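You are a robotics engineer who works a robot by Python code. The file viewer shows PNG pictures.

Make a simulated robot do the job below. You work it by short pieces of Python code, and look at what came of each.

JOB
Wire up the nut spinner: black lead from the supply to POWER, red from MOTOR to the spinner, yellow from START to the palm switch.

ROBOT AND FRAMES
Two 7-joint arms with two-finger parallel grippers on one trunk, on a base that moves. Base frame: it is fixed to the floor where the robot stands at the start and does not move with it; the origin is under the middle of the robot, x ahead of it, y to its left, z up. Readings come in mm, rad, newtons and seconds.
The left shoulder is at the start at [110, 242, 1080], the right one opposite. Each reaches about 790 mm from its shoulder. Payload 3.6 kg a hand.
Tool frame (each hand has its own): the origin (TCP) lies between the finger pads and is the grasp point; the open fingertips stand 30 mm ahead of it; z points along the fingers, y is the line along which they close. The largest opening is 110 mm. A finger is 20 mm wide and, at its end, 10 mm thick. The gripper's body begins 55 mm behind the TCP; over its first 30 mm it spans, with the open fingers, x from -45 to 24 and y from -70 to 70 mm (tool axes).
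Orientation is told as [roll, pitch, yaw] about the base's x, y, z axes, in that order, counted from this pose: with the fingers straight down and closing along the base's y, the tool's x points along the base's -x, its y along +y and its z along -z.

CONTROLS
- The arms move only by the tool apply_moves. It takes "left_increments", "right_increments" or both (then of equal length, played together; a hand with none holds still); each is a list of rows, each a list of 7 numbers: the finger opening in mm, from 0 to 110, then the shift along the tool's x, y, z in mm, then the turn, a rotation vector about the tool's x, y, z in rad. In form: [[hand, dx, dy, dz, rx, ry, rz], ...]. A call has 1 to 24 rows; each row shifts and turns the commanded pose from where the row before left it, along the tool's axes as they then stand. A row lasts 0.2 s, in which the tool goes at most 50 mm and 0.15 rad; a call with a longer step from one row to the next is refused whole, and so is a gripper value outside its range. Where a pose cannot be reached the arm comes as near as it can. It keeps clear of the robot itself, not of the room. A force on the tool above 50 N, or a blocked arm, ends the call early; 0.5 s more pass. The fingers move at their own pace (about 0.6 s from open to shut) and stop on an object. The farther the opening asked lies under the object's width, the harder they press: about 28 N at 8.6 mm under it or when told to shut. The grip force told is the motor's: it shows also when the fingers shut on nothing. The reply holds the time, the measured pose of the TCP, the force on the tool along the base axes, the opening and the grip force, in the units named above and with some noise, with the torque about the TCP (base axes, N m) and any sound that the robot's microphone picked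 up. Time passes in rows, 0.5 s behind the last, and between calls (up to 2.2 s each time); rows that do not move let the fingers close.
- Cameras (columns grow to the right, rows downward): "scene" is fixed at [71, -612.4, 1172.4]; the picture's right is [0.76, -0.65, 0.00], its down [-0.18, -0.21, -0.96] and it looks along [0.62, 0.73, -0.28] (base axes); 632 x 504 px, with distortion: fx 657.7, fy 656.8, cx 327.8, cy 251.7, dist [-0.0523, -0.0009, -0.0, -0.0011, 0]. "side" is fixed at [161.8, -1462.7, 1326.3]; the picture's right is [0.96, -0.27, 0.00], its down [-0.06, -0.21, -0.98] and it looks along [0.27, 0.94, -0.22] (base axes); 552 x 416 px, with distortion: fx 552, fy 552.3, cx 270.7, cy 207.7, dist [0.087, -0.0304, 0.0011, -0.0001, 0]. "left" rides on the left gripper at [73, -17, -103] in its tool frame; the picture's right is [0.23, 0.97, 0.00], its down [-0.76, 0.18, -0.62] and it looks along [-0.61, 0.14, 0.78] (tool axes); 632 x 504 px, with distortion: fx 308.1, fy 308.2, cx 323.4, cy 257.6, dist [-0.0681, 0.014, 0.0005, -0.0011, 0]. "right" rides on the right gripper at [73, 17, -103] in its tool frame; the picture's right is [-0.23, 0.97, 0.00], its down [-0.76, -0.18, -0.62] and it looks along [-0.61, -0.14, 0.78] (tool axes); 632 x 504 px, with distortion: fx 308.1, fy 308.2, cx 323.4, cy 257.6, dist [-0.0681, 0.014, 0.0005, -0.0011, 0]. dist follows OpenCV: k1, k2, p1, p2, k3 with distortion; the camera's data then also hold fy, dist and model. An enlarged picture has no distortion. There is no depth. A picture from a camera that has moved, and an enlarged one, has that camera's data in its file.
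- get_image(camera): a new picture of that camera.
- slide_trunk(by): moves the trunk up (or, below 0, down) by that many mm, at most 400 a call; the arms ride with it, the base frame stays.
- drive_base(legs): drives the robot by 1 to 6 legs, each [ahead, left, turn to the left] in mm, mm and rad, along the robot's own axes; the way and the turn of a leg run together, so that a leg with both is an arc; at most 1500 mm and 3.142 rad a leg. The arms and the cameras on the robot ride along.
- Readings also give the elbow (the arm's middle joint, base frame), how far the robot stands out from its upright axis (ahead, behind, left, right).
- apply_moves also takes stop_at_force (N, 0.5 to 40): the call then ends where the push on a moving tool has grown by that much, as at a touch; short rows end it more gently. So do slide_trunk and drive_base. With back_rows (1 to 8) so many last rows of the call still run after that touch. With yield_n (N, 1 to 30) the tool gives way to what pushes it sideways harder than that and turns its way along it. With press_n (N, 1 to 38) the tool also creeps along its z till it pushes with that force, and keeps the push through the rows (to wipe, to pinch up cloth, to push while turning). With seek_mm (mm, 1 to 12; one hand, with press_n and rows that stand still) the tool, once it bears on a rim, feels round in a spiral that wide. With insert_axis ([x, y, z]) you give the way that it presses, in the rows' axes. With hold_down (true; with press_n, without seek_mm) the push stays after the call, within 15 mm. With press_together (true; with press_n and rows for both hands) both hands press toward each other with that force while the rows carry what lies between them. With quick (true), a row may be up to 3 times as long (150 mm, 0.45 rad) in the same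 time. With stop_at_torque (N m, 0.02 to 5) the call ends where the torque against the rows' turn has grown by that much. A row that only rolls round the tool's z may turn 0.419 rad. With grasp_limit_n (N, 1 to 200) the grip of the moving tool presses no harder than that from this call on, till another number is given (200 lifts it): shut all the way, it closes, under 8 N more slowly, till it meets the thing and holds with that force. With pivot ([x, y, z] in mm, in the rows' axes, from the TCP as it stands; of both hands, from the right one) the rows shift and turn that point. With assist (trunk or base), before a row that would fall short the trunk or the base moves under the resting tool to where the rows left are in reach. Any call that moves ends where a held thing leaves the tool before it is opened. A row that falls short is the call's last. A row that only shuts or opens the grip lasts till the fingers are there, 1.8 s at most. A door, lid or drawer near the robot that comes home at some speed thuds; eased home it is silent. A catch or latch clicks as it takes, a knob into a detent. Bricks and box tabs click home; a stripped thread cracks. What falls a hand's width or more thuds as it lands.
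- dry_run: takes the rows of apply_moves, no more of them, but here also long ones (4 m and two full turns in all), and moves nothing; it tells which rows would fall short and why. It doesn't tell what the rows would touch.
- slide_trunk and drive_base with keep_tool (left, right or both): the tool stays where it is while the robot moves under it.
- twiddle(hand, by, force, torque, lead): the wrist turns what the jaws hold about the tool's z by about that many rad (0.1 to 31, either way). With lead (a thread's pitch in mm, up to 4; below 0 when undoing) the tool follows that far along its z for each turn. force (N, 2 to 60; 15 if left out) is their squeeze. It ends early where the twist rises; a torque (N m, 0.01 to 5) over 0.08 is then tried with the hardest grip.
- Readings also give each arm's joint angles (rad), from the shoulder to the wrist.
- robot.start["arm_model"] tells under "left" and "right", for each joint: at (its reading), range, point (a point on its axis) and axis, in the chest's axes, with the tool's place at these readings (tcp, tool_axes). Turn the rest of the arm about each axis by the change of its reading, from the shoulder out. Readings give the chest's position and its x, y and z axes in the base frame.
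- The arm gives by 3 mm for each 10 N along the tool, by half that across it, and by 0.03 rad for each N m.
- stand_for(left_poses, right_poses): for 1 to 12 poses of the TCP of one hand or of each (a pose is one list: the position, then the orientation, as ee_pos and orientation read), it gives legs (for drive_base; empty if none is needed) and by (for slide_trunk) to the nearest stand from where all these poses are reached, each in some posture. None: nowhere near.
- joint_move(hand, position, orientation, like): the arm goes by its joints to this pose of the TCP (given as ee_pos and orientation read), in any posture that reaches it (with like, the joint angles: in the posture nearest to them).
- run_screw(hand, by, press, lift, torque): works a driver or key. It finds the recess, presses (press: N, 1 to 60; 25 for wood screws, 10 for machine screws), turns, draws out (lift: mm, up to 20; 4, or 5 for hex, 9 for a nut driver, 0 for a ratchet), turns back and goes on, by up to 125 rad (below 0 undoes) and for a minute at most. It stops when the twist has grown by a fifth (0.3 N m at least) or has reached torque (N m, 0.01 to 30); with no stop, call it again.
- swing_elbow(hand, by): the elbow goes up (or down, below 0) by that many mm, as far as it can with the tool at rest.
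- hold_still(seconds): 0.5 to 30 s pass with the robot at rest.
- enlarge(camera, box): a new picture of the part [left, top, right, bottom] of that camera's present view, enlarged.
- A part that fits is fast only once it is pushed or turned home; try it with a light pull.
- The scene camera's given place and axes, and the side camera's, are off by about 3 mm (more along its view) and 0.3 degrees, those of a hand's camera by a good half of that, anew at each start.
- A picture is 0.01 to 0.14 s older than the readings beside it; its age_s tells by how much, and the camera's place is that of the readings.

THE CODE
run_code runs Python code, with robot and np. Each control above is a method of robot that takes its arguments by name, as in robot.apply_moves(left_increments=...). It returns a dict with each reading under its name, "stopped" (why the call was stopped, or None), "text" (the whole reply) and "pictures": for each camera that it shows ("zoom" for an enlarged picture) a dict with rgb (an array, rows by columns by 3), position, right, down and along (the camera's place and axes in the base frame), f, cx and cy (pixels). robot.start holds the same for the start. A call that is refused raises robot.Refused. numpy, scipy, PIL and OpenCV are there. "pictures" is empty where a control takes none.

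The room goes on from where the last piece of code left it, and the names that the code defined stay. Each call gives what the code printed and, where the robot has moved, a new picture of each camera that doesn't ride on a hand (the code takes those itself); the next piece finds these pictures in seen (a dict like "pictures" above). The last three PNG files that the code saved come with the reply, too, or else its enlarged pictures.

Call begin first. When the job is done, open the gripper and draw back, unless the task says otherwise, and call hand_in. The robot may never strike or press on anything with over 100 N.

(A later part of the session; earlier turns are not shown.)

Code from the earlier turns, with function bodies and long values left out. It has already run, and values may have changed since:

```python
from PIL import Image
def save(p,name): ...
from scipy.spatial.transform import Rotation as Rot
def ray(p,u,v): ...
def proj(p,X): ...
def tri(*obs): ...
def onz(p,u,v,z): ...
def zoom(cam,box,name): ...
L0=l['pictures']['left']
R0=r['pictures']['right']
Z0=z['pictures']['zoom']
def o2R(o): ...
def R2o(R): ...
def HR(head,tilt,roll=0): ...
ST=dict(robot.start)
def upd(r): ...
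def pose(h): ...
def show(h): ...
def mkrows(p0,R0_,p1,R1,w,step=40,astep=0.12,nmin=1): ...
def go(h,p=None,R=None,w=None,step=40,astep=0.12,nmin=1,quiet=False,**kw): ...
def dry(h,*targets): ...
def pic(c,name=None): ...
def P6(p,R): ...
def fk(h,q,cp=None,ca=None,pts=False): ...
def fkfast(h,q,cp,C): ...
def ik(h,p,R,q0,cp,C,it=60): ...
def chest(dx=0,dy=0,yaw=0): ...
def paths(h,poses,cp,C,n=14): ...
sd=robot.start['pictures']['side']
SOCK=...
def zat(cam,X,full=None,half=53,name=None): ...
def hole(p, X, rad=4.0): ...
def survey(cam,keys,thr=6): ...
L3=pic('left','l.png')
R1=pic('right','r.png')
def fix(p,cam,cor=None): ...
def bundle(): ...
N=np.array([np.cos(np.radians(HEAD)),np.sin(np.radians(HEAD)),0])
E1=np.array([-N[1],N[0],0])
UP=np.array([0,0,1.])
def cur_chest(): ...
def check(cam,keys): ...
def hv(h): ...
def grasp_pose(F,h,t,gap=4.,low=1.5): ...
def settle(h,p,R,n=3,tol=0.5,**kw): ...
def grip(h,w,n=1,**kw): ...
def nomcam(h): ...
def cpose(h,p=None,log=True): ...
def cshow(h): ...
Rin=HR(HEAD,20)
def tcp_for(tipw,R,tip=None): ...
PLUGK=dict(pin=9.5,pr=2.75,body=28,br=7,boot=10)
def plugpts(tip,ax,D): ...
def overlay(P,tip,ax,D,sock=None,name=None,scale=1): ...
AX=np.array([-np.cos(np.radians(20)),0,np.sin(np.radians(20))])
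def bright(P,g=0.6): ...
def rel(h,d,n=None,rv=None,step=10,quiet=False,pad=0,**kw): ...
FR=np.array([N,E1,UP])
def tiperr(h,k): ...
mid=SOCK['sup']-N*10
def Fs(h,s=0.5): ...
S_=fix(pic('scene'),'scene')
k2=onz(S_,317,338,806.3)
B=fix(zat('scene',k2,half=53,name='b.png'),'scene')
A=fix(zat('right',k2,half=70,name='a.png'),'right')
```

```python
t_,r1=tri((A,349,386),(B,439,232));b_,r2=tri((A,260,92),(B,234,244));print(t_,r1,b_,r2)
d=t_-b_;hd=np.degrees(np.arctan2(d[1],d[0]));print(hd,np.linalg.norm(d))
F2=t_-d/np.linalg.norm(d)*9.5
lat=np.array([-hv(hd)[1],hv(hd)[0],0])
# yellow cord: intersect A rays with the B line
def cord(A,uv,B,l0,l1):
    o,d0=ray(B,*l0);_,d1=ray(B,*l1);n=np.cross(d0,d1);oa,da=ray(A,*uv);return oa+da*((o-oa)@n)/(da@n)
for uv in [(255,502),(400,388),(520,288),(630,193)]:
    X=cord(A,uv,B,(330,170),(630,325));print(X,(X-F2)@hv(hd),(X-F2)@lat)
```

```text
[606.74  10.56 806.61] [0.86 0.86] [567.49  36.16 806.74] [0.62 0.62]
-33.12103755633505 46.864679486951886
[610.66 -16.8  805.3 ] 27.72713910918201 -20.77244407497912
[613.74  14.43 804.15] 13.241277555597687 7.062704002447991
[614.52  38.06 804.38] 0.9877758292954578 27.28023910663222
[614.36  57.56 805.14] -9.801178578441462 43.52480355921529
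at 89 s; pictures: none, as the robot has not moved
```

```python
def descend(h,gp,gR,w):
    go(h,gp+[0,0,30],gR,w=w,step=15,quiet=True)
    go(h,gp+[0,0,8],gR,step=8,quiet=True);upd(robot.hold_still(seconds=0.5))
    pc,Rc=cpose(h);pp,_=pose(h);e=gp-(pc+pp)/2
    rel(h,[e[0],e[1],0],n=1,quiet=True)
    r=rel(h,[0,0,e[2]-3.5],step=0.7,stop_at_force=3)
    cshow(h);return r
gp,gR=grasp_pose(F2,hd,20,gap=5,low=1.0);print(gp)
r=descend('right',gp,gR,25)
A=fix(zat('right',F2,half=80,name='a.png'),'right');B=fix(zat('scene',F2,half=53,name='b.png'),'scene')
```

```text
[578.14  29.22 831.91]
right t 95.6 p [578.8  30.  830.9] rpy [  0.06 -19.94 -33.52] F [-0.9, 1.2, 1.5] T [-0.05, 0.03, -0.02] w 24.8 g 0.0 stop stopped in row 16 (right hand): the force on the tool changed by as much as was asked; the commanded pose now lies on the row's line, as far along as the tool got
   cam-pose [578.69  29.28 830.82] [  0.06 -19.81 -33.4 ] diff [ 0.26  0.66 -0.18  0.05 -0.13  0.11]
at 96 s; pictures: scene, side, a.png, b.png
```

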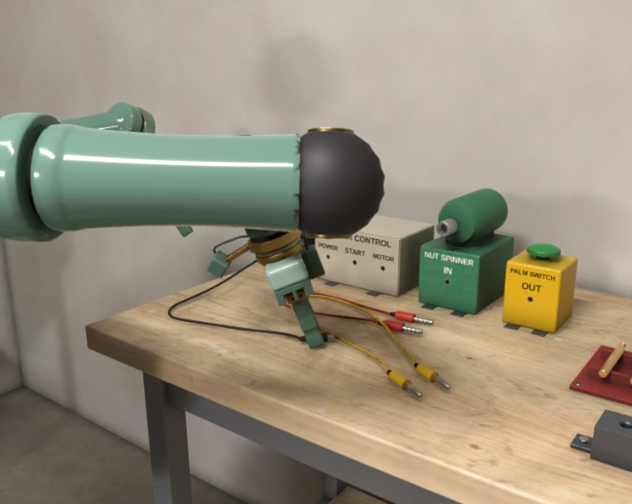

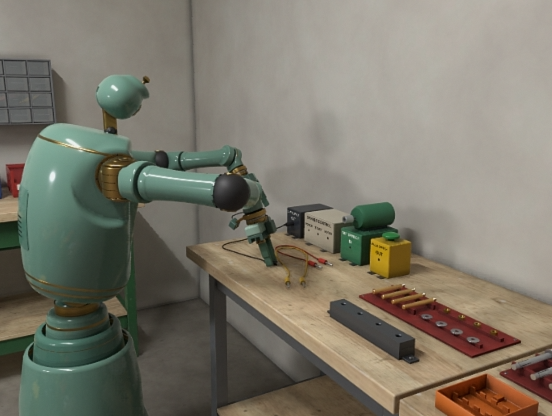

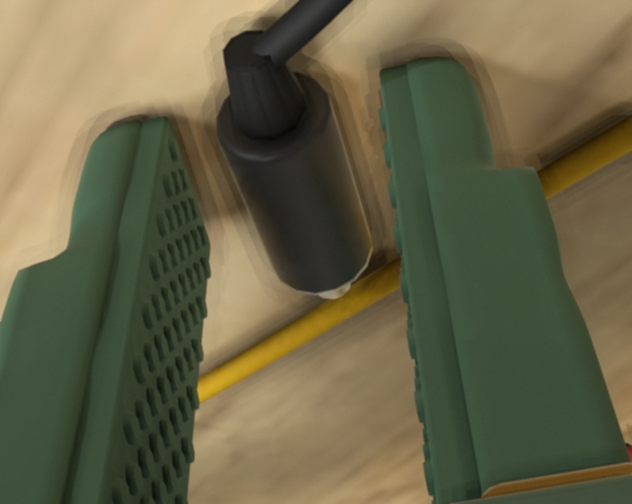

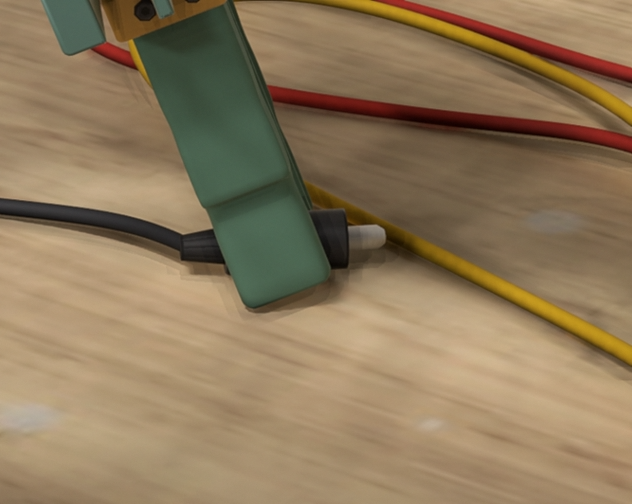

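```python
rel('right',[0,0,1.0],n=1,quiet=True);grip('right',0,3)
pc,Rc=cshow('right');pp,_=pose('right');pm=(pc+pp)/2
TIP=Rc.T@(t_-pm);print(TIP);TIP[1]=-0.5
rel('right',[0,0,40],step=10)
pc,Rc=cshow('right');B=fix(zat('scene',pc+Rc@TIP,half=53),'scene');overlay(bright(B),pc+Rc@TIP,Rc@AX,PLUGK,None,'a.png')
go('right',[630,130,885],HR(-15,20),step=15)
go('right',tcp_for(SOCK['pow']-N*55,Rin)+[0,0,8],HR(8,20),step=15)
go('right',tcp_for(SOCK['pow']-N*20,Rin),Rin,step=10);upd(robot.hold_still(seconds=0.5))
pc,Rc,tw,e=tiperr('right','pow')
mid=SOCK['pow']-N*15
A=fix(zat('left',mid,half=53),'left');C=fix(zat('right',mid,half=53),'right')
for P,n in ((A,'b.png'),(C,'c.png')): overlay(bright(P),tw,Rc@AX,PLUGK,SOCK['pow'],n)
```

```text
right t 97.6 p [578.2  28.9 833. ] rpy [  0.06 -19.94 -33.52] F [0.6, 0.8, 1.6] T [0.0, -0.03, 0.04] w 12.3 g 28.5 stop None
   cam-pose [578.41  28.66 831.05] [  0.13 -19.84 -33.47] diff [-0.37  0.08 -1.93  0.09 -0.1   0.05]
[-23.14   0.4   35.38]
right t 98.9 p [578.1  28.3 872.7] rpy [  0.06 -19.94 -33.52] F [0.2, -0.4, -0.4] T [0.02, 0.02, 0.02] w 12.3 g 27.8 stop None
   cam-pose [577.75  27.76 870.99] [  0.14 -19.92 -33.51] diff [-0.58  0.65 -1.6   0.08 -0.02  0.01]
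right t 101.6 p [630.6 131.1 883.4] rpy [  0.   -20.51 -14.73] F [-0.8, 0.5, -1.2] T [0.01, 0.02, 0.0] w 12.3 g 28.2 stop None
right t 103.3 p [679.3 187.  877.6] rpy [  0.23 -19.6    7.68] F [0.5, 0.1, 0.2] T [0.05, -0.01, 0.03] w 12.3 g 28.2 stop None
right t 104.5 p [714.9 197.7 869.9] rpy [  0.   -20.    13.41] F [-0.1, 0.2, -0.5] T [-0.01, 0.0, -0.01] w 12.3 g 27.8 stop None
   tip-sock (in,left,up) [-19.71   0.81  -0.31] axis head/elev [13.37 -0.16]
at 105 s; pictures: scene, side, a.png, b.png, c.png
```

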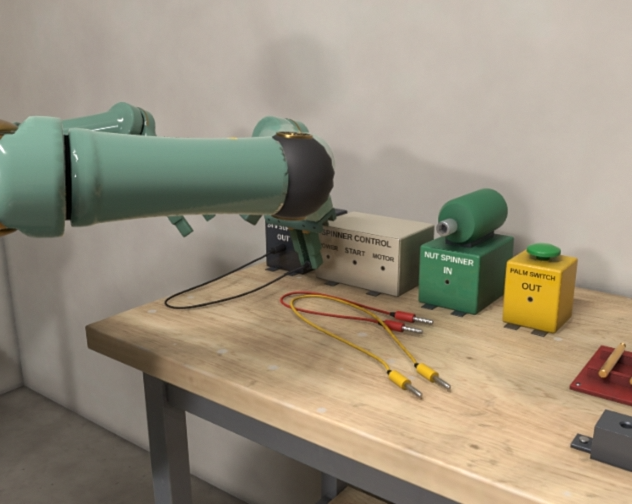

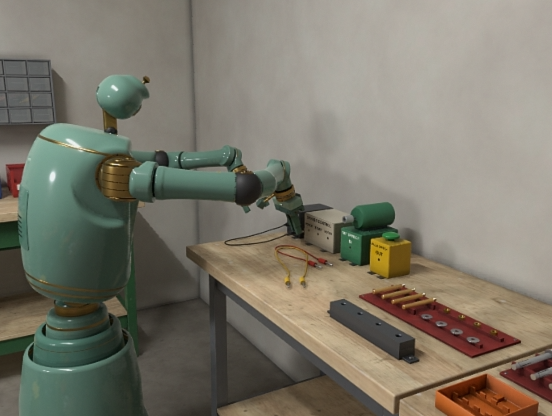

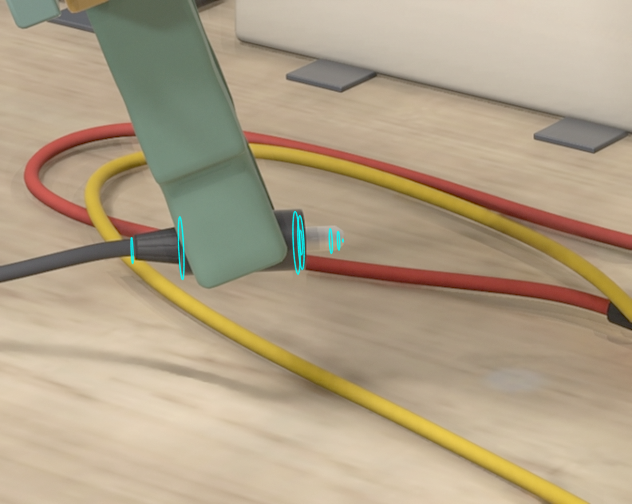

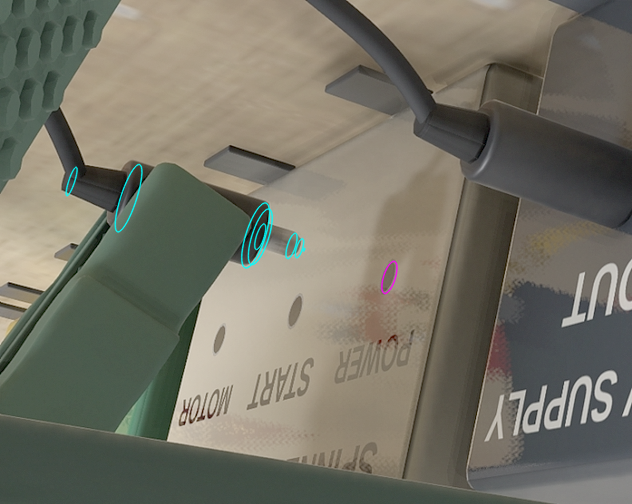

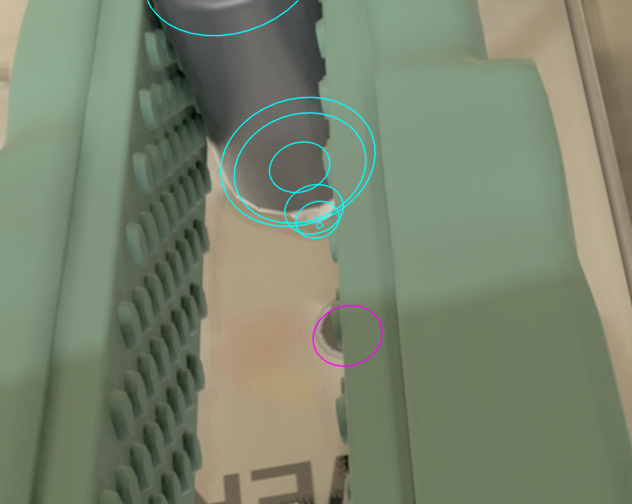

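```python
rel('right',N*15.5+UP*0.2,step=4,pad=2)
mid=SOCK['pow']-N*8
def look2(h,k,D,other=None,half=53):
    pz=zat(h,SOCK[k]-N*8,half=half)
    pc,Rc=cpose(h,pz);tw=pc+Rc@TIP;print('   tip-sock',FR@(tw-SOCK[k]))
    overlay(bright(fix(pz,h)),tw,Rc@AX,D,SOCK[k],'c.png')
    for o,n in zip(other or [],('a.png','b.png')):
        P=fix(zat(o,SOCK[k]-N*10,half=53 if o!='side' else 46),o);overlay(bright(P),tw,Rc@AX,D,SOCK[k],n)
look2('right','pow',PLUGK,['left'])
```

```text
right t 106.2 p [729.7 201.1 870.3] rpy [ -0.17 -20.    13.29] F [0.5, 0.8, -0.1] T [-0.03, -0.01, 0.02] w 12.3 g 28.2 stop None
   tip-sock [-3.83  0.45  0.6 ]
at 106 s; pictures: scene, side, c.png, a.png
```

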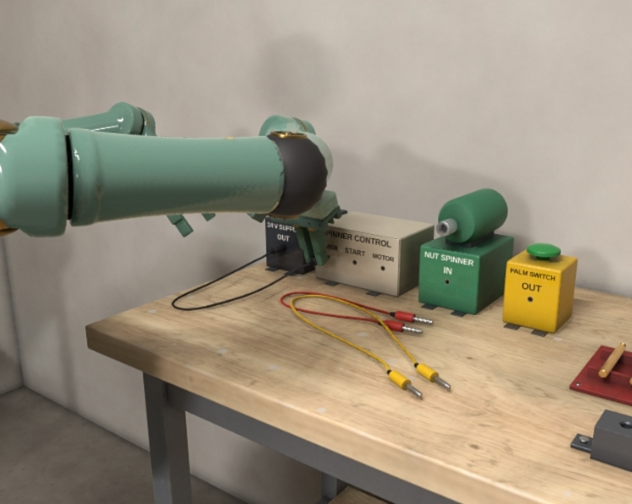

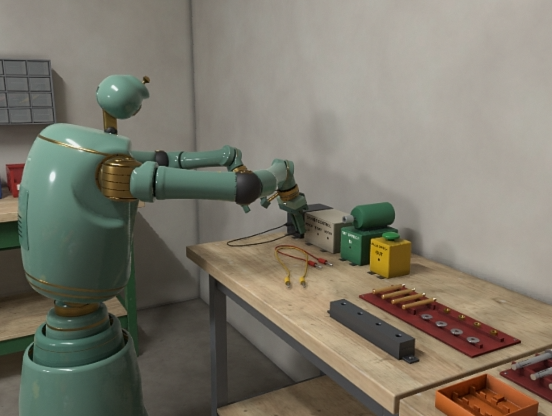

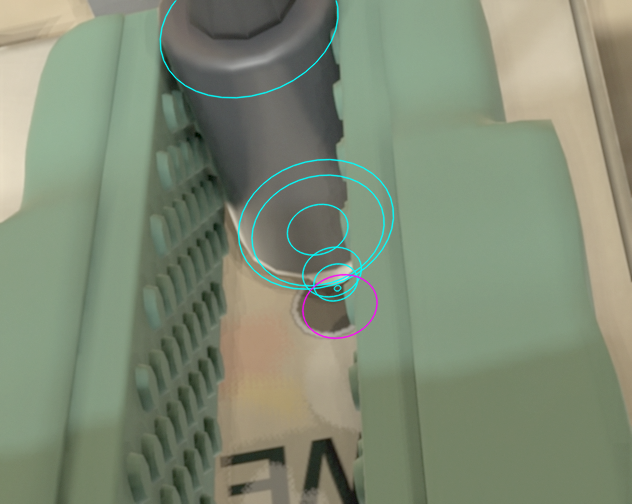

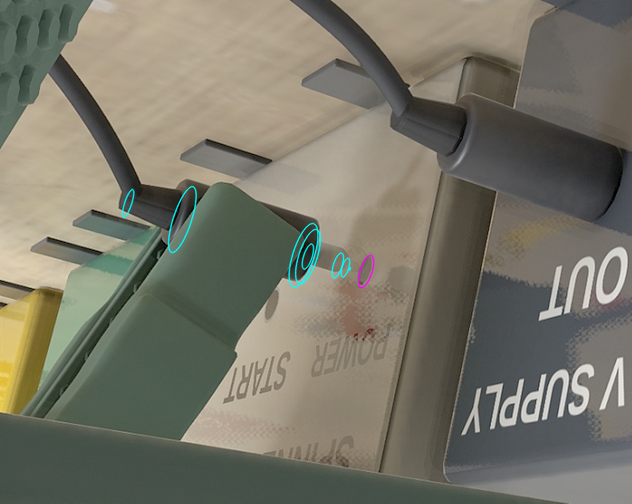

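```python
def sounds(r): return [l for l in r['text'].split('\n') if any(s in l.lower() for s in('sound','click','heard','thud','crack','microph'))]
def push_in(h,k,L,fmax=19,step=1.6,nmax=30,comp=0.15):
    for i in range(nmax):
        f=FR@ST[h+'_ft_force'];c=np.where(np.abs(f)>1.5,f*comp,0);c[0]=step
        r=rel(h,FR.T@np.clip(c,-1,step),n=2,quiet=True,pad=2);f=FR@ST[h+'_ft_force']
        pc,Rc=cpose(h);pp,_=pose(h);e=FR@((pc+pp)/2+Rc@TIP-SOCK[k])
        print(i,'F',f,'e',e,'w',ST[h+'_width'],sounds(r),r['stopped'] or '')
        if r['stopped'] or f[0]<-fmax or (e[0]<2 and f[0]<-8) or e[0]>L+3: break
    return f,e
rel('right',-0.4*E1,n=1,quiet=True)
push_in('right','pow',9.5)
look2('right','pow',PLUGK,['left'])
```

```text
0 F [ 0.12  0.07 -0.5 ] e [-1.63  0.49  0.44] w 12.3 [] 
1 F [-0.01  0.82 -0.8 ] e [-0.37  0.27  0.71] w 12.3 [] 
2 F [ 0.4  -2.25  2.1 ] e [0.84 0.29 1.65] w 12.3 [] 
3 F [-2.65 -1.23 -1.3 ] e [1.76 0.46 2.03] w 12.4 [] 
4 F [-3.9  -2.17 -1.4 ] e [ 2.59 -0.19  0.87] w 12.4 [] 
5 F [-5.23 -2.57  0.6 ] e [4.45 0.36 0.94] w 12.4 [] 
6 F [-8.05 -1.91  0.9 ] e [5.06 0.39 0.97] w 12.4 [] 
7 F [-12.41  -2.53   1.2 ] e [ 6.56 -0.78  0.62] w 12.4 [] 
8 F [-9.19 -0.21 -1.5 ] e [ 8.5  -0.81  1.19] w 12.4 [] 
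9 F [-9.27 -1.42 -1.7 ] e [9.41 0.83 0.73] w 12.4 ['heard: snap'] 
10 F [-12.53  -2.2    1.3 ] e [10.04  0.18  0.81] w 12.4 [] 
11 F [-18.23  -2.4    0.5 ] e [10.41  0.25  0.21] w 12.4 [] 
12 F [-20.9   -2.39   0.7 ] e [11.06 -0.22  0.71] w 12.4 [] 
   tip-sock [10.43  0.85 -0.3 ]
at 119 s; pictures: scene, side, c.png, a.png
```

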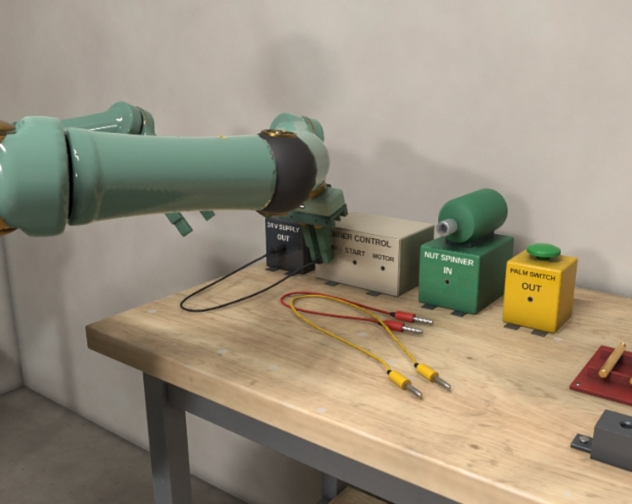

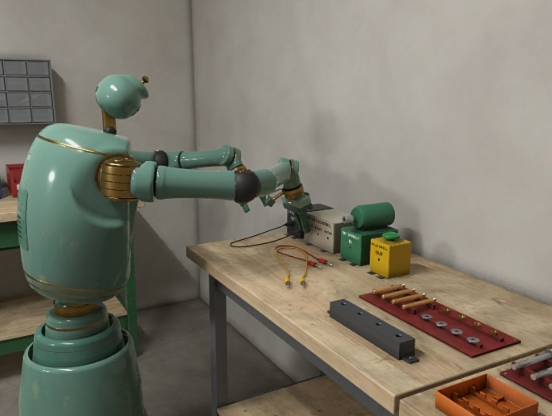

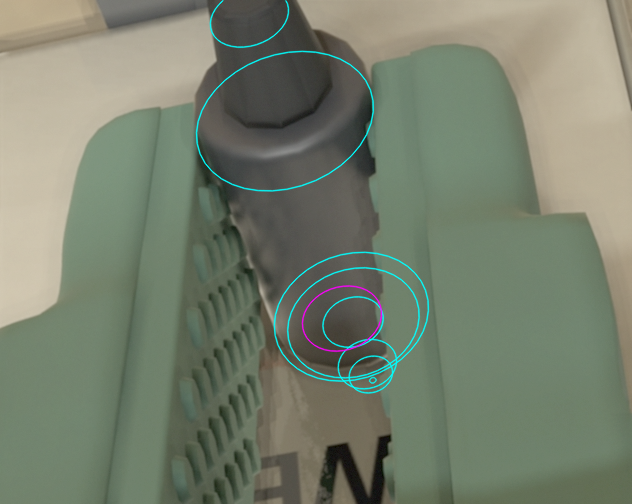

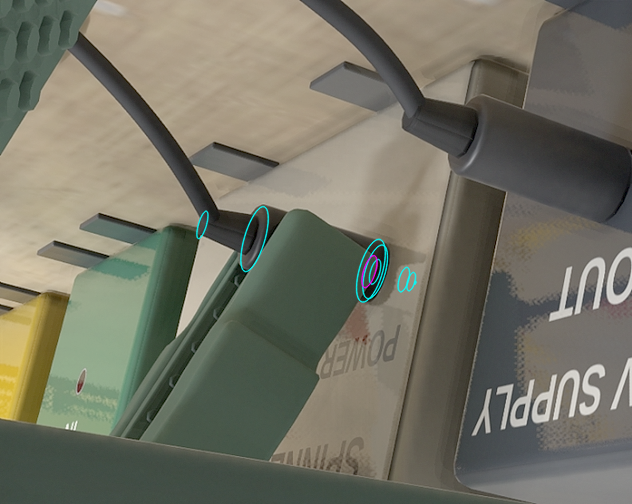

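```python
def pull_release(h,k,w=30,pull=2.5):
    for i in range(12):
        f=FR@ST[h+'_ft_force'];c=np.where(np.abs(f)>1.5,f*0.12,0);c[0]=-1.5 if f[0]<-8 else -0.8
        r=rel(h,FR.T@c,n=1,pad=2,quiet=True);f=FR@ST[h+'_ft_force'];print(f,sounds(r))
        if f[0]>pull: break
    tiperr(h,k)
    rel(h,N*1.6,n=1,pad=2,quiet=True);Fs(h)
    r=grip(h,w,2);print(sounds(r))
pull_release('right','pow')
rel('right',-N*10+UP*45,step=10)
rel('right',-N*60+UP*60-E1*30,step=20)
A=fix(zat('left',SOCK['pow']-N*10+E1*30,half=60,name='b.png'),'left');B=fix(zat('scene',SOCK['pow']-N*20+E1*40,half=53,name='c.png'),'scene')
pic('right','r.png');
```

```text
[-18.95  -1.51  -0.2 ] []
[-14.11  -1.93  -0.2 ] []
[-12.71  -0.31   0.2 ] []
[-3.8  1.3 -0.1] []
[-4.67  0.68  0.3 ] []
[-2.09  2.03  0.5 ] []
[2.83 2.01 1.3 ] []
   tip-sock (in,left,up) [10.48 -1.35  1.45] axis head/elev [13.44  0.04]
   F(in,left,up) [-1.98  2.93  1.7 ] T [ 0.06 -0.02  0.05]
right t 125.7 p [743.6 202.2 869.7] rpy [  0.06 -19.88  13.52] F [-0.1, -0.4, -0.6] T [-0.02, 0.01, 0.0] w 30.1 g 0.0 stop None
[]
right t 127.2 p [734.4 199.8 916. ] rpy [  0.06 -19.94  13.41] F [0.2, -0.3, 0.1] T [0.02, 0.0, 0.02] w 30.1 g 0.1 stop None
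right t 128.7 p [683.9 156.2 975.4] rpy [  0.   -20.11  13.46] F [0.4, 0.3, 0.0] T [0.01, 0.01, 0.01] w 30.1 g 0.0 stop None
at 129 s; pictures: scene, side, b.png, c.png, r.png
```

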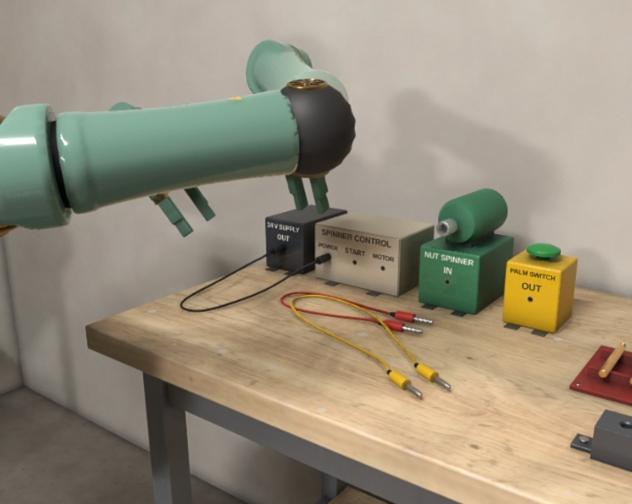

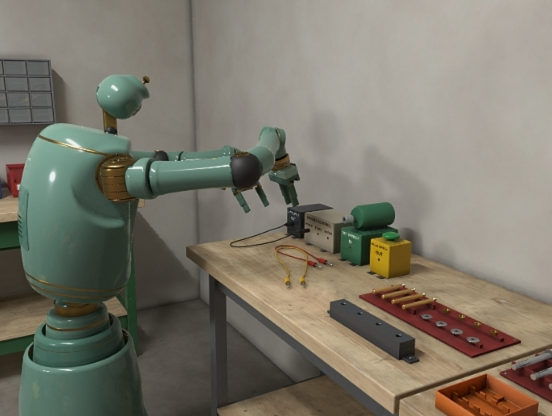

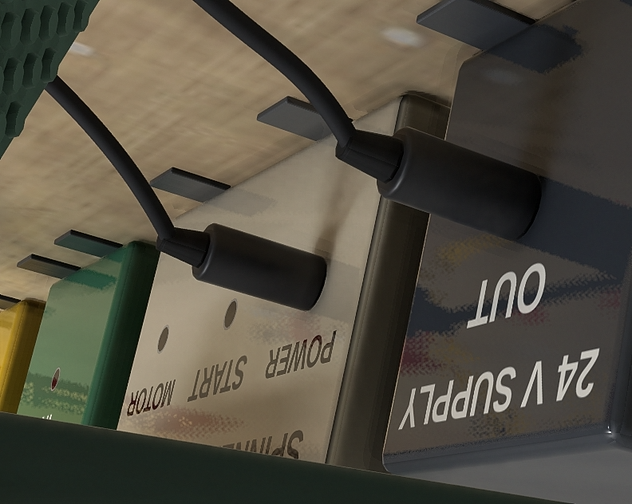

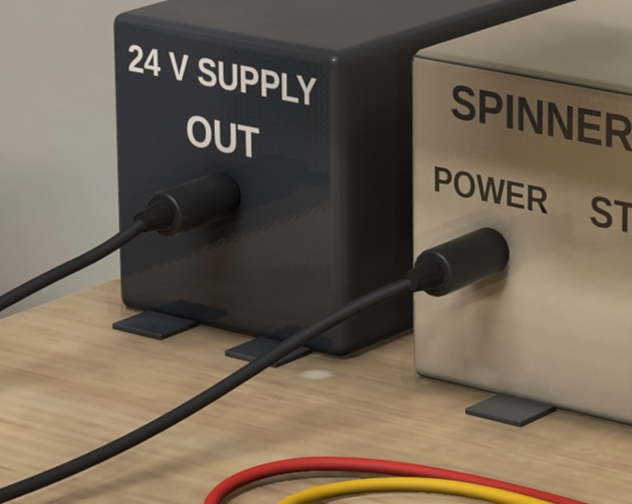

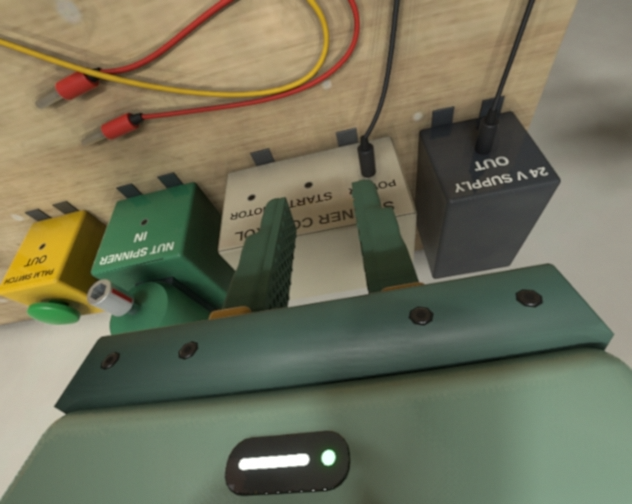

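```python
S0=fix(robot.start['pictures']['scene'],'scene');SD=fix(sd,'side')
print('board corner',onz(S0,570,388,800),onz(S0,602,346,805),'block tab',onz(S0,571,445,800),onz(S0,582,434,803))
for nm,uv in dict(blockA=(330,316),blockB=(398,361),boardA=(359,298),boardB=(472,357),boardC=(521,343),edge=(400,398)).items(): print(nm,onz(SD,*uv,800))
Z0f=fix(Z0,'scene');L0f=fix(L0,'left');R0f=fix(R0,'right');R1f=fix(R1,'right');L3f=fix(L3,'left')
print('y1',onz(Z0f,318,391,807),onz(Z0f,258,345,807),'y2',onz(Z0f,366,377,807),onz(Z0f,305,335,807))
print('r1',onz(Z0f,318,279,807),onz(Z0f,244,263,807),'r2',onz(Z0f,334,262,807),onz(Z0f,262,247,807))
cc=cur_chest()
print('yellow park');paths('right',[([622,-130,830],HR(-100,20)),([640,-180,900],HR(-40,20)),([740,-220,830],HR(13,20))],*cc,n=14)
print('red');paths('right',[([725,-5,825],HR(-65,38)),([730,90,870],HR(13,38)),([770,-20,870],HR(13,38))],*cc,n=14);
```

```text
board corner [ 729.62 -272.79  800.  ] [ 858.34 -244.44  805.  ] block tab [ 622.   -336.74  800.  ] [ 644.21 -335.91  803.  ]
blockA [ 614.7  -360.54  800.  ]
blockB [ 662.58 -588.36  800.  ]
boardA [ 724.24 -279.48  800.  ]
boardB [ 808.58 -610.32  800.  ]
boardC [ 940.58 -583.96  800.  ]
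edge [ 603.87 -702.51  800.  ]
y1 [ 574.85 -180.24  807.  ] [ 592.15 -108.43  807.  ] y2 [ 613.27 -188.51  807.  ] [ 629.06 -119.46  807.  ]
r1 [712.01 -57.94 807.  ] [690.46   4.93 807.  ] r2 [748.85 -42.86 807.  ] [727.48  20.23 807.  ]
yellow park
red
  margin 0.32 [ 1.98  0.5  -2.2   1.3  -2.39  1.7  -1.48] [ 2.01  0.79 -2.    1.69 -2.37  1.01 -2.29] [ 1.97  0.96 -1.97  1.49 -2.1   0.85 -2.68] elb [ 484.2   -74.8  1102.24] [ 449.51 -156.71 1106.29] [ 421.02 -198.16 1094.04]
  margin 0.27 [ 1.02 -0.13  0.15  1.3  -0.1  -2.13  1.73] [ 0.92  0.27 -0.22  1.69  0.95 -1.98  0.85] [ 1.03  0.67 -0.39  1.49  1.19 -1.63  0.7 ] elb [405.85  79.87 871.57] [399.94 -37.66 855.79] [ 404.91 -144.1   913.82]
  margin 0.25 [ 1.69  0.6  -1.67  1.3   1.61 -2.06  2.75] [ 1.49  0.82 -1.28  1.69  1.26 -1.39  1.26] [ 1.4   0.95 -1.11  1.49  1.36 -1.24  0.83] elb [ 475.11  -98.81 1035.62] [ 437.39 -163.81 1007.19] [ 410.04 -198.17 1003.4 ]
at 129 s; pictures: none, as the robot has not moved
```

```python
YP=[([624,-140,832],HR(-103,20)),([630,-170,900],HR(-60,20)),([725,-195,832],HR(-15,20))]
RP=[([725,0,825],HR(-71,38)),([730,90,870],HR(13,38)),([770,-20,870],HR(13,38)),([800,-150,870],HR(13,30))]
for h,b in [('right',(60,100,10)),('right',(70,50,0)),('right',(60,150,0)),('left',(130,-150,5)),('left',(110,-80,-10))]:
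    print(h,b);print(' Y');paths(h,YP,*chest(*b),n=12);print(' R');paths(h,RP,*chest(*b),n=12)
```

```text
right (60, 100, 10)
 Y
  margin 0.47 [ 1.99  0.84 -2.02  1.72 -2.23  1.89 -0.92] [ 2.16  1.05 -2.    1.95 -2.38  1.89 -1.64] [ 1.9   1.04 -1.91  1.6  -2.23  1.32 -2.42] elb [ 470.92 -292.48 1105.93] [ 426.45 -341.62 1129.47] [ 433.94 -339.22 1086.39]
 R
  margin 0.10 [ 1.94  0.17 -2.2   1.12 -2.27  1.86 -1.36] [ 2.04  0.46 -2.07  1.66 -2.42  1.1  -2.  ] [ 1.99  0.74 -2.01  1.63 -2.35  0.99 -2.28] [ 1.97  0.91 -1.96  1.37 -1.94  0.99 -2.9 ] elb [ 522.82  -92.65 1099.43] [ 513.85 -183.39 1130.68] [ 487.56 -263.78 1109.9 ] [ 460.78 -307.28 1101.62]
  margin 0.00 [ 1.87  0.21 -2.06  1.12  1.99 -1.98  3.  ] [ 1.57  0.54 -1.41  1.66  1.21 -1.54  1.57] [ 1.44  0.75 -1.21  1.63  1.23 -1.41  1.23] [ 1.43  0.89 -1.08  1.37  1.51 -1.41  0.78] elb [ 524.   -103.02 1082.63] [ 505.02 -203.67 1014.23] [ 472.95 -269.67  999.  ] [ 452.13 -305.76 1010.01]
right (70, 50, 0)
 Y
  margin 0.52 [ 1.98  0.41 -2.03  1.51 -2.08  1.84 -0.87] [ 2.16  0.59 -2.02  1.78 -2.19  1.76 -1.49] [ 1.94  0.62 -1.98  1.46 -2.14  1.28 -2.31] elb [ 475.79 -292.37 1114.27] [ 443.12 -345.02 1158.9 ] [ 449.17 -352.58 1099.93]
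 R
  margin 0.07 [ 1.58 -0.34 -1.38  0.41  1.36 -2.14  2.71] [ 1.54  0.09 -1.36  1.33  1.15 -1.54  1.46] [ 1.49  0.33 -1.24  1.37  1.17 -1.45  1.21] [ 1.5   0.48 -1.12  1.19  1.41 -1.47  0.83] elb [ 458.22  -61.96 1016.45] [ 483.   -192.69  999.5 ] [ 470.7  -266.76  989.86] [ 457.67 -313.93 1000.83]
  margin 0.04 [ 1.74 -0.37 -2.14  0.41 -2.33  1.93 -1.71] [ 2.    0.03 -2.04  1.33 -2.26  1.05 -2.08] [ 1.99  0.3  -2.04  1.37 -2.21  0.93 -2.25] [ 1.95  0.5  -1.97  1.19 -1.87  0.97 -2.84] elb [ 460.77  -57.21 1041.72] [ 491.11 -176.46 1122.32] [ 484.89 -257.95 1118.35] [ 467.28 -316.48 1105.8 ]
right (60, 150, 0)
 Y
  margin 0.43 [ 1.98  0.64 -2.03  1.53 -2.17  1.83 -1.05] [ 2.14  0.84 -2.01  1.76 -2.28  1.76 -1.73] [ 1.91  0.79 -1.95  1.36 -2.07  1.23 -2.57] elb [ 435.31 -257.6  1109.16] [ 391.05 -307.   1140.29] [ 409.61 -294.51 1090.89]
 R
  margin 0.16 [ 1.7   0.06 -1.75  0.91  1.74 -2.09  2.84] [ 1.54  0.38 -1.36  1.52  1.2  -1.47  1.37] [ 1.46  0.55 -1.19  1.43  1.24 -1.36  1.01] [ 1.48  0.61 -1.04  1.08  1.49 -1.42  0.55] elb [ 480.9   -82.55 1038.53] [ 460.98 -180.32 1003.82] [ 435.86 -232.24  991.5 ] [ 430.23 -249.32 1004.16]
  margin 0.08 [ 1.16 -0.32 -0.17  0.91  0.07 -2.26  2.22] [ 1.18  0.19 -0.81  1.52  0.99 -1.78  1.15] [ 1.3   0.47 -0.92  1.43  1.16 -1.51  0.94] [ 1.42  0.57 -0.89  1.08  1.42 -1.49  0.55] elb [419.54  12.45 922.73] [ 431.05 -131.41  912.2 ] [ 429.14 -213.39  953.02] [ 430.1  -241.56  989.79]
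left (130, -150, 5)
 Y
  margin 0.33 [ 1.53  0.27 -1.41  1.6   1.97 -1.63 -0.12] [ 1.71  0.21 -1.45  1.73  1.83 -1.63  0.86] [ 1.59 -0.07 -1.47  1.2   1.53 -1.65  1.43] elb [509.12 181.87 995.45] [ 524.02  164.66 1048.03] [ 523.82   76.09 1012.45]
 R
  margin 0.25 [ 1.31  0.6  -1.13  1.5   1.87 -1.3  -0.25] [ 1.39  0.67 -1.21  1.87  1.22 -1.83  1.79] [ 1.49  0.32 -1.31  1.58  1.2  -1.86  1.89] [ 1.62 -0.15 -1.37  0.95  1.31 -1.74  1.76] elb [448.8  274.65 959.26] [444.19 293.33 980.52] [502.15 196.83 988.11] [ 523.58   52.03 1025.  ]
left (110, -80, -10)
 Y
  margin 0.52 [ 1.52  0.46 -1.4   1.7   1.91 -1.57  0.03] [ 1.71  0.38 -1.44  1.79  1.8  -1.65  1.03] [ 1.6   0.12 -1.46  1.28  1.54 -1.69  1.6 ] elb [556.69 200.81 999.15] [ 570.8   173.19 1050.35] [ 563.72   94.01 1014.61]
  margin 0.01 [ 0.9  -0.   -0.48  1.7   2.61  2.78  1.11] [ 1.06 -0.02 -0.62  1.79  2.51  2.8   1.99] [ 1.   -0.39 -0.3   1.28  2.16  2.21  2.67] elb [464.62  88.99 849.14] [494.81  74.06 883.71] [449.21 -23.15 890.78]
 R
  margin 0.47 [ 1.4   0.9  -1.32  1.7   1.81 -1.04 -0.1 ] [ 1.41  0.9  -1.27  2.02  1.29 -1.92  2.07] [ 1.52  0.53 -1.36  1.7   1.3  -1.97  2.13] [ 1.62  0.07 -1.37  1.07  1.38 -1.85  1.95] elb [496.62 327.54 998.58] [ 498.22  327.59 1003.37] [ 552.13  223.34 1003.06] [ 563.34   79.5  1024.82]
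  margin 0.47 [ 1.04  0.76 -0.78  1.7   1.71 -1.4  -0.03] [ 1.2   0.84 -1.    2.02  1.27 -2.06  2.01] [ 1.47  0.52 -1.3   1.7   1.28 -2.01  2.11] [ 1.62  0.07 -1.36  1.07  1.37 -1.85  1.95] elb [476.65 303.54 925.62] [488.67 317.06 961.63] [549.36 221.3  991.59] [ 562.99   79.23 1023.27]
at 129 s; pictures: none, as the robot has not moved
```

```python
go('left',[600,470,1030],HR(-45,25));go('left',[500,450,1050],HR(-40,20))
go('right',[560,30,1020],HR(10,20))
bx,by,bh=ST['robot x, y, heading']
def w_(x,y,z): return np.array([bx,by,0])+Rot.from_euler('z',bh).as_matrix()@np.array([x,y,z])
pk=w_(170,-400,600);print(pk)
dry('right',(w_(330,-330,950),HR(10,20)),(w_(220,-400,780),HR(10,20)),(pk,HR(10,20)))
paths('right',[([560,30,1020],HR(10,20)),(w_(330,-330,950),HR(10,20)),(w_(220,-400,780),HR(10,20)),(pk,HR(10,20))],*cur_chest(),n=12);print(ST['right_joint angles'])
```

```text
left t 130.0 p [ 601.1  469.5 1032. ] rpy [  0.34 -25.04 -45.15] F [1.2, -0.5, 0.4] T [0.02, 0.04, 0.01] w 110.1 g 0.0 stop None
left t 131.1 p [ 501.   449.7 1048.3] rpy [ -0.34 -19.82 -39.76] F [0.3, 1.0, 0.0] T [0.03, 0.02, 0.01] w 110.1 g 0.1 stop None
right t 133.2 p [ 559.4   30.8 1020.8] rpy [ -0.4  -20.05  10.08] F [0.1, -0.5, 0.4] T [0.01, 0.0, -0.01] w 30.1 g 0.0 stop None
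[ 265.35 -140.99  600.  ]
6 right hand would fall short: row 2, 3, 4, 5, 6 (row 2: joint 4 at its end (1 is at the shoulder); short by 77.0 mm and 0.0 rad; another posture of the arm reaches the last pose; with assist the robot looks for a place from which the rows are in reach)
[2.121, 1.122, -1.473, 2.154, 2.224, -1.99, 1.682]
at 133 s; pictures: scene, side
```

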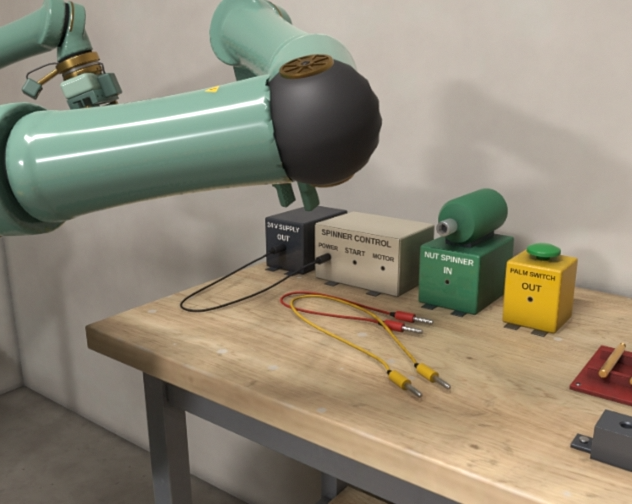

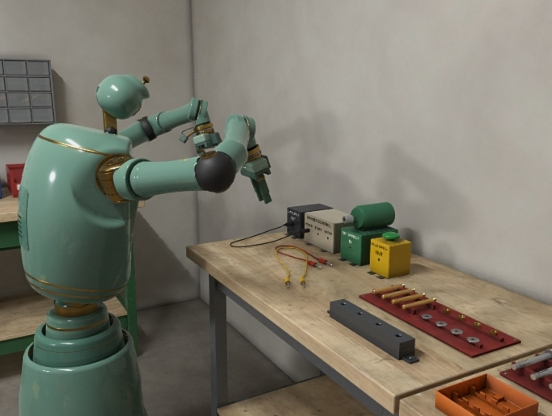

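```python
way=[(w_(330,-560,980),HR(-20,20)),(w_(130,-620,850),HR(-40,20)),(w_(110,-450,520),HR(-40,10))]
for p,_ in way: print(p)
r=dry('right',*way)
out=paths('right',[([560,30,1020],HR(10,20))]+way,*cur_chest(),n=16)
```

```text
[ 450.76 -270.69  980.  ]
[ 264.26 -364.6   850.  ]
[ 214.97 -200.68  520.  ]
8 right hand would fall short: row 7, 8 (row 7: joint 2, 3 at its end (1 is at the shoulder); short by 14.0 mm and 0.0 rad; another posture of the arm reaches the last pose; with assist the robot looks for a place from which the rows are in reach)
at 133 s; pictures: scene, side
```

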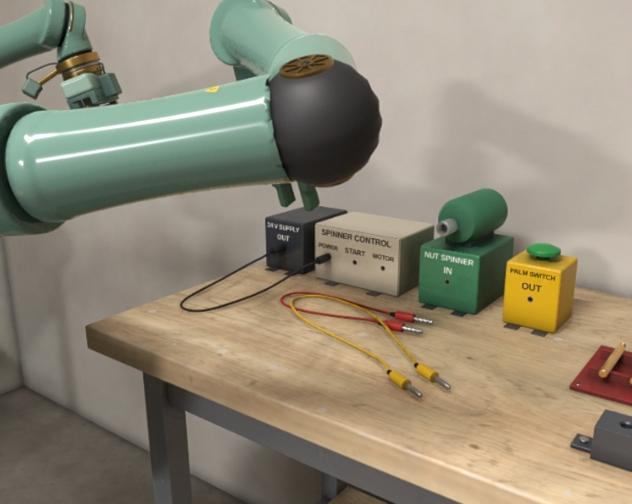

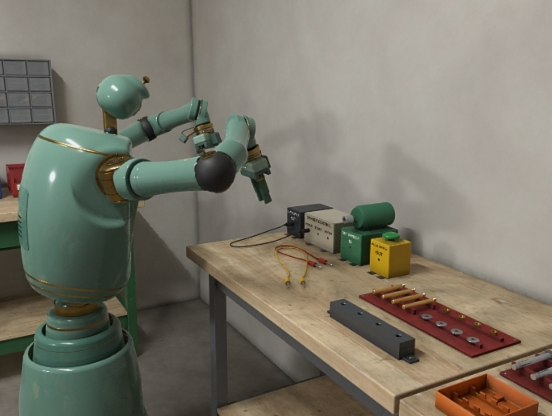

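```python
go('right',*way[0],step=30);print(ST['right_joint angles'],ST['right_elbow'])
go('right',*way[1],step=30);print(ST['right_joint angles'],ST['right_elbow'])
Rb=Rot.from_euler('z',bh).as_matrix()
for q in ([-0.1,0.3,0,0.7,1.5,-0.9,1.0],[0,0.3,-0.5,0.9,1.5,-1.0,1.0],[0.1,0.35,-0.3,0.8,1.5,-1.0,1.0]):
    p,R,J,P=fkfast('right',q,*cur_chest());o=np.array([bx,by,0]);print(Rb.T@(p-o),np.degrees(R2o(R)),'elbow',Rb.T@(P[3]-o),'wrist',Rb.T@(P[5]-o))
```

```text
right t 136.3 p [ 449.6 -271.4  977. ] rpy [  0.34 -19.94 -20.11] F [-1.1, 0.0, -0.2] T [0.0, 0.02, 0.06] w 30.1 g 0.1 stop None
[2.192, 2.028, -1.51, 2.154, 2.157, -2.091, 1.316] [127.7, -302.0, 1039.1]
right t 139.1 p [ 264.8 -363.2  849.9] rpy [  0.17 -20.34 -40.28] F [0.0, 0.6, 0.1] T [0.02, -0.01, -0.03] w 30.1 g 0.2 stop None
[1.183, 2.559, -1.759, 2.182, 1.66, -0.585, 0.717] [19.4, -222.5, 1219.2]
[ 104.33 -322.85  345.13] [ -7.1   24.77 -94.16] elbow [  35.58 -334.4   787.63] wrist [ 107.74 -405.15  516.33]
[ 134.81 -175.06  368.93] [  0.67  38.97 -57.06] elbow [  60.36 -321.12  778.25] wrist [ 179.27 -285.96  516.64]
[ 220.77 -270.05  364.01] [  2.83  30.42 -67.06] elbow [  93.61 -341.24  780.16] wrist [ 233.09 -365.76  527.66]
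at 139 s; pictures: scene, side
```

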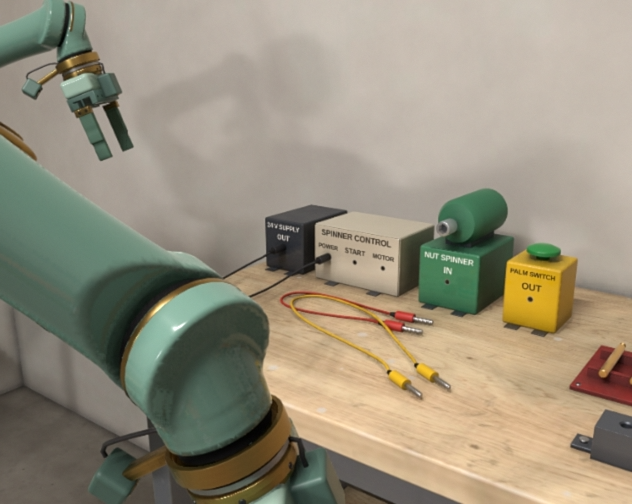

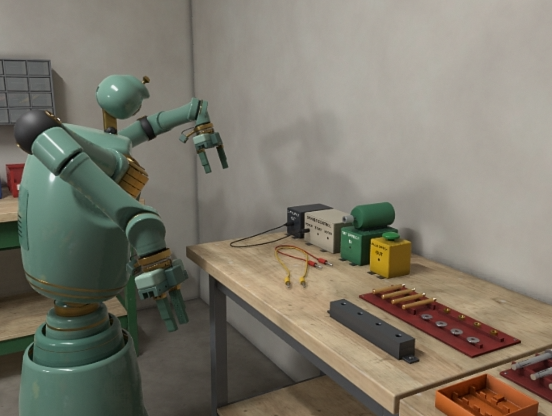

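```python
qh=np.array([-0.25,0.40,0.0,0.9,1.5,-0.35,0.7]);q0=np.array(ST['right_joint angles']);o=np.array([bx,by,0])
for t in np.linspace(0,1,6):
    p,R,J,P=fkfast('right',q0*(1-t)+qh*t,*cur_chest());print(Rb.T@(p-o),p,'edge dist',(np.array([372,280,0])-p)@N,'elbow',Rb.T@(P[3]-o))
try:
    r=upd(robot.joint_move(hand='right',position=p.tolist(),orientation=R2o(R).tolist(),like=qh.tolist()));show('right');print(ST['right_joint angles'],ST['stands out'])
except robot.Refused as e: print(e)
```

```text
[ 131.7  -617.47  850.69] [ 265.5  -361.81  850.69] edge dist 250.24485303100107 elbow [ -85.4  -437.6  1220.23]
[ 289.91 -654.08  825.16] [ 427.66 -370.31  825.16] edge dist 94.30515913896 elbow [  33.28 -522.43 1192.55]
[ 422.43 -602.19  737.56] [ 549.12 -296.14  737.56] edge dist -40.87701469358587 elbow [ 121.63 -555.24 1094.54]
[ 463.86 -535.16  622.08] [ 578.25 -222.93  622.08] edge dist -85.95877353469702 elbow [ 142.11 -534.22  966.13]
[ 381.14 -495.88  486.18] [ 489.96 -198.64  486.18] edge dist -5.543737804587171 elbow [  91.46 -466.22  858.6 ]
[ 143.14 -437.65  366.32] [ 245.46 -182.75  366.32] edge dist 228.86872205358216 elbow [  -1.63 -363.61  811.82]
right t 143.2 p [ 245.2 -183.6  366. ] rpy [ 16.44   3.72 -87.78] F [0.2, 0.3, 0.4] T [0.0, 0.01, 0.02] w 30.1 g 0.0 stop None
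[-0.251, 0.398, -0.002, 0.902, 1.499, -0.344, 0.7] [564.0, 306.0, 510.0, 498.0]
at 143 s; pictures: scene, side
```

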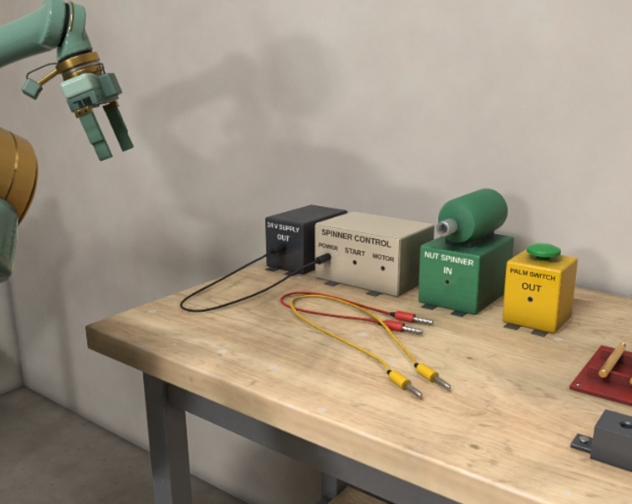

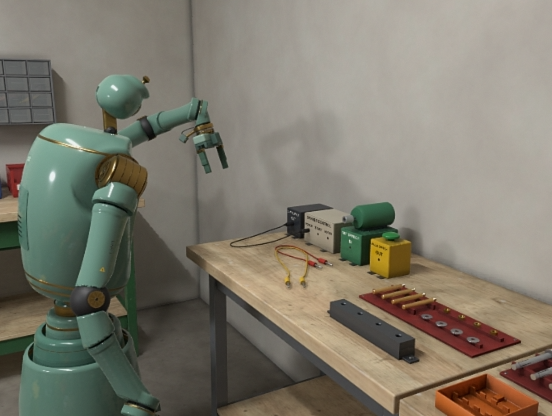

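```python
print(r['text'])
a=robot.start['pictures']['side']['rgb'].astype(int);b=pic('side')['rgb'].astype(int)
d=np.abs(a-b).sum(2).clip(0,255).astype(np.uint8);Image.fromarray(d).save('a.png')
```

```text
time: 143.2
left_ee_pos: [500.5, 449.4, 1048.5]
left_orientation: [-0.007, -0.349, -0.695]
left_ft_force: [0.1, 0.2, 0.8]
left_torque: [-0.02, -0.05, -0.01]
left_width: 110.1
left_grasp_force: 0.1
left_joint angles: [2.128, 0.796, -1.433, 1.96, 2.347, -1.784, 0.894]
left_elbow: [286.0, 716.2, 1153.5]
right_ee_pos: [245.2, -183.6, 366.0]
right_orientation: [0.287, 0.065, -1.532]
right_ft_force: [0.2, 0.3, 0.4]
right_torque: [0.0, 0.01, 0.02]
right_width: 30.1
right_grasp_force: 0.0
right_joint angles: [-0.251, 0.398, -0.002, 0.902, 1.499, -0.344, 0.7]
right_elbow: [88.3, -135.8, 810.9]
trunk travel left (down, up): [-195.0, 568.0]
robot x, y, heading: [28.3, 223.3, 0.175]
stands out: [564.0, 306.0, 510.0, 498.0]
chest position: [122.2, 239.2, 1082.1]
chest axes: [[0.952, 0.1659, -0.2573], [-0.1717, 0.9851, 0.0], [0.2535, 0.0441, 0.9663]]
at 143 s; pictures: a.png
```

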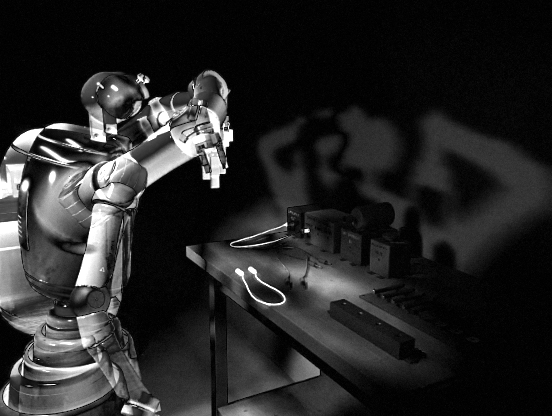

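```python
r=upd(robot.drive_base(legs=[[28,-313,0],[0,0,np.radians(-20)]]));print(r['stopped'],sounds(r),ST['robot x, y, heading'],ST['stands out']);show('left')
upd(robot.hold_still(seconds=0.5))
dry('left',([624,-120,930],HR(-103,20)),*YP)
```

```text
None [] [110.1, -78.7, -0.193] [564.0, 319.0, 510.0, 497.0]
left t 146.6 p [ 630.2  -30.9 1048.4] rpy [ -0.52 -19.82 -60.39] F [-0.2, 0.7, 0.5] T [-0.02, 0.03, -0.01] w 110.1 g 0.0 stop None
7 every row is in reach
at 147 s; pictures: scene, side
```

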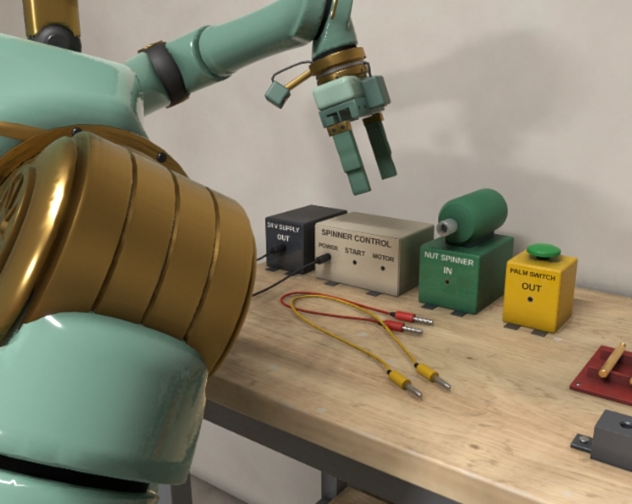

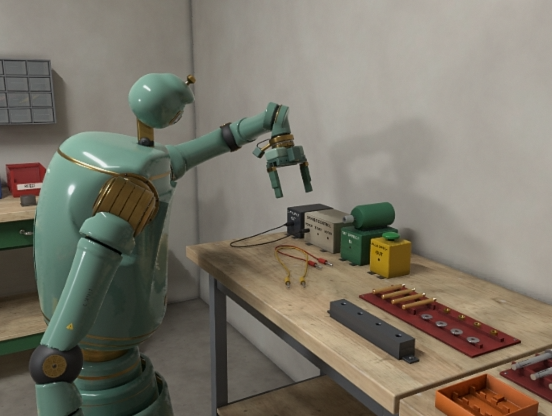

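```python
go('left',[624,-135,890],HR(-103,20),w=60);upd(robot.hold_still(seconds=0.5));print(ST['left_joint angles'],ST['left_elbow'])
pic('left','l.png')
A=fix(zat('left',[612,-150,807],half=100,name='a.png'),'left');B=fix(zat('scene',[606,-150,807],half=53,name='b.png'),'scene')
```

```text
left t 148.9 p [ 623.3 -134.7  891.3] rpy [  -0.06  -19.88 -103.08] F [-0.2, 0.5, 0.0] T [-0.01, -0.05, 0.01] w 59.5 g 0.1 stop None
[1.667, 0.499, -1.382, 1.758, 2.072, -1.648, 0.117] [566.8, 208.3, 1034.3]
at 149 s; pictures: scene, side, l.png, a.png, b.png
```

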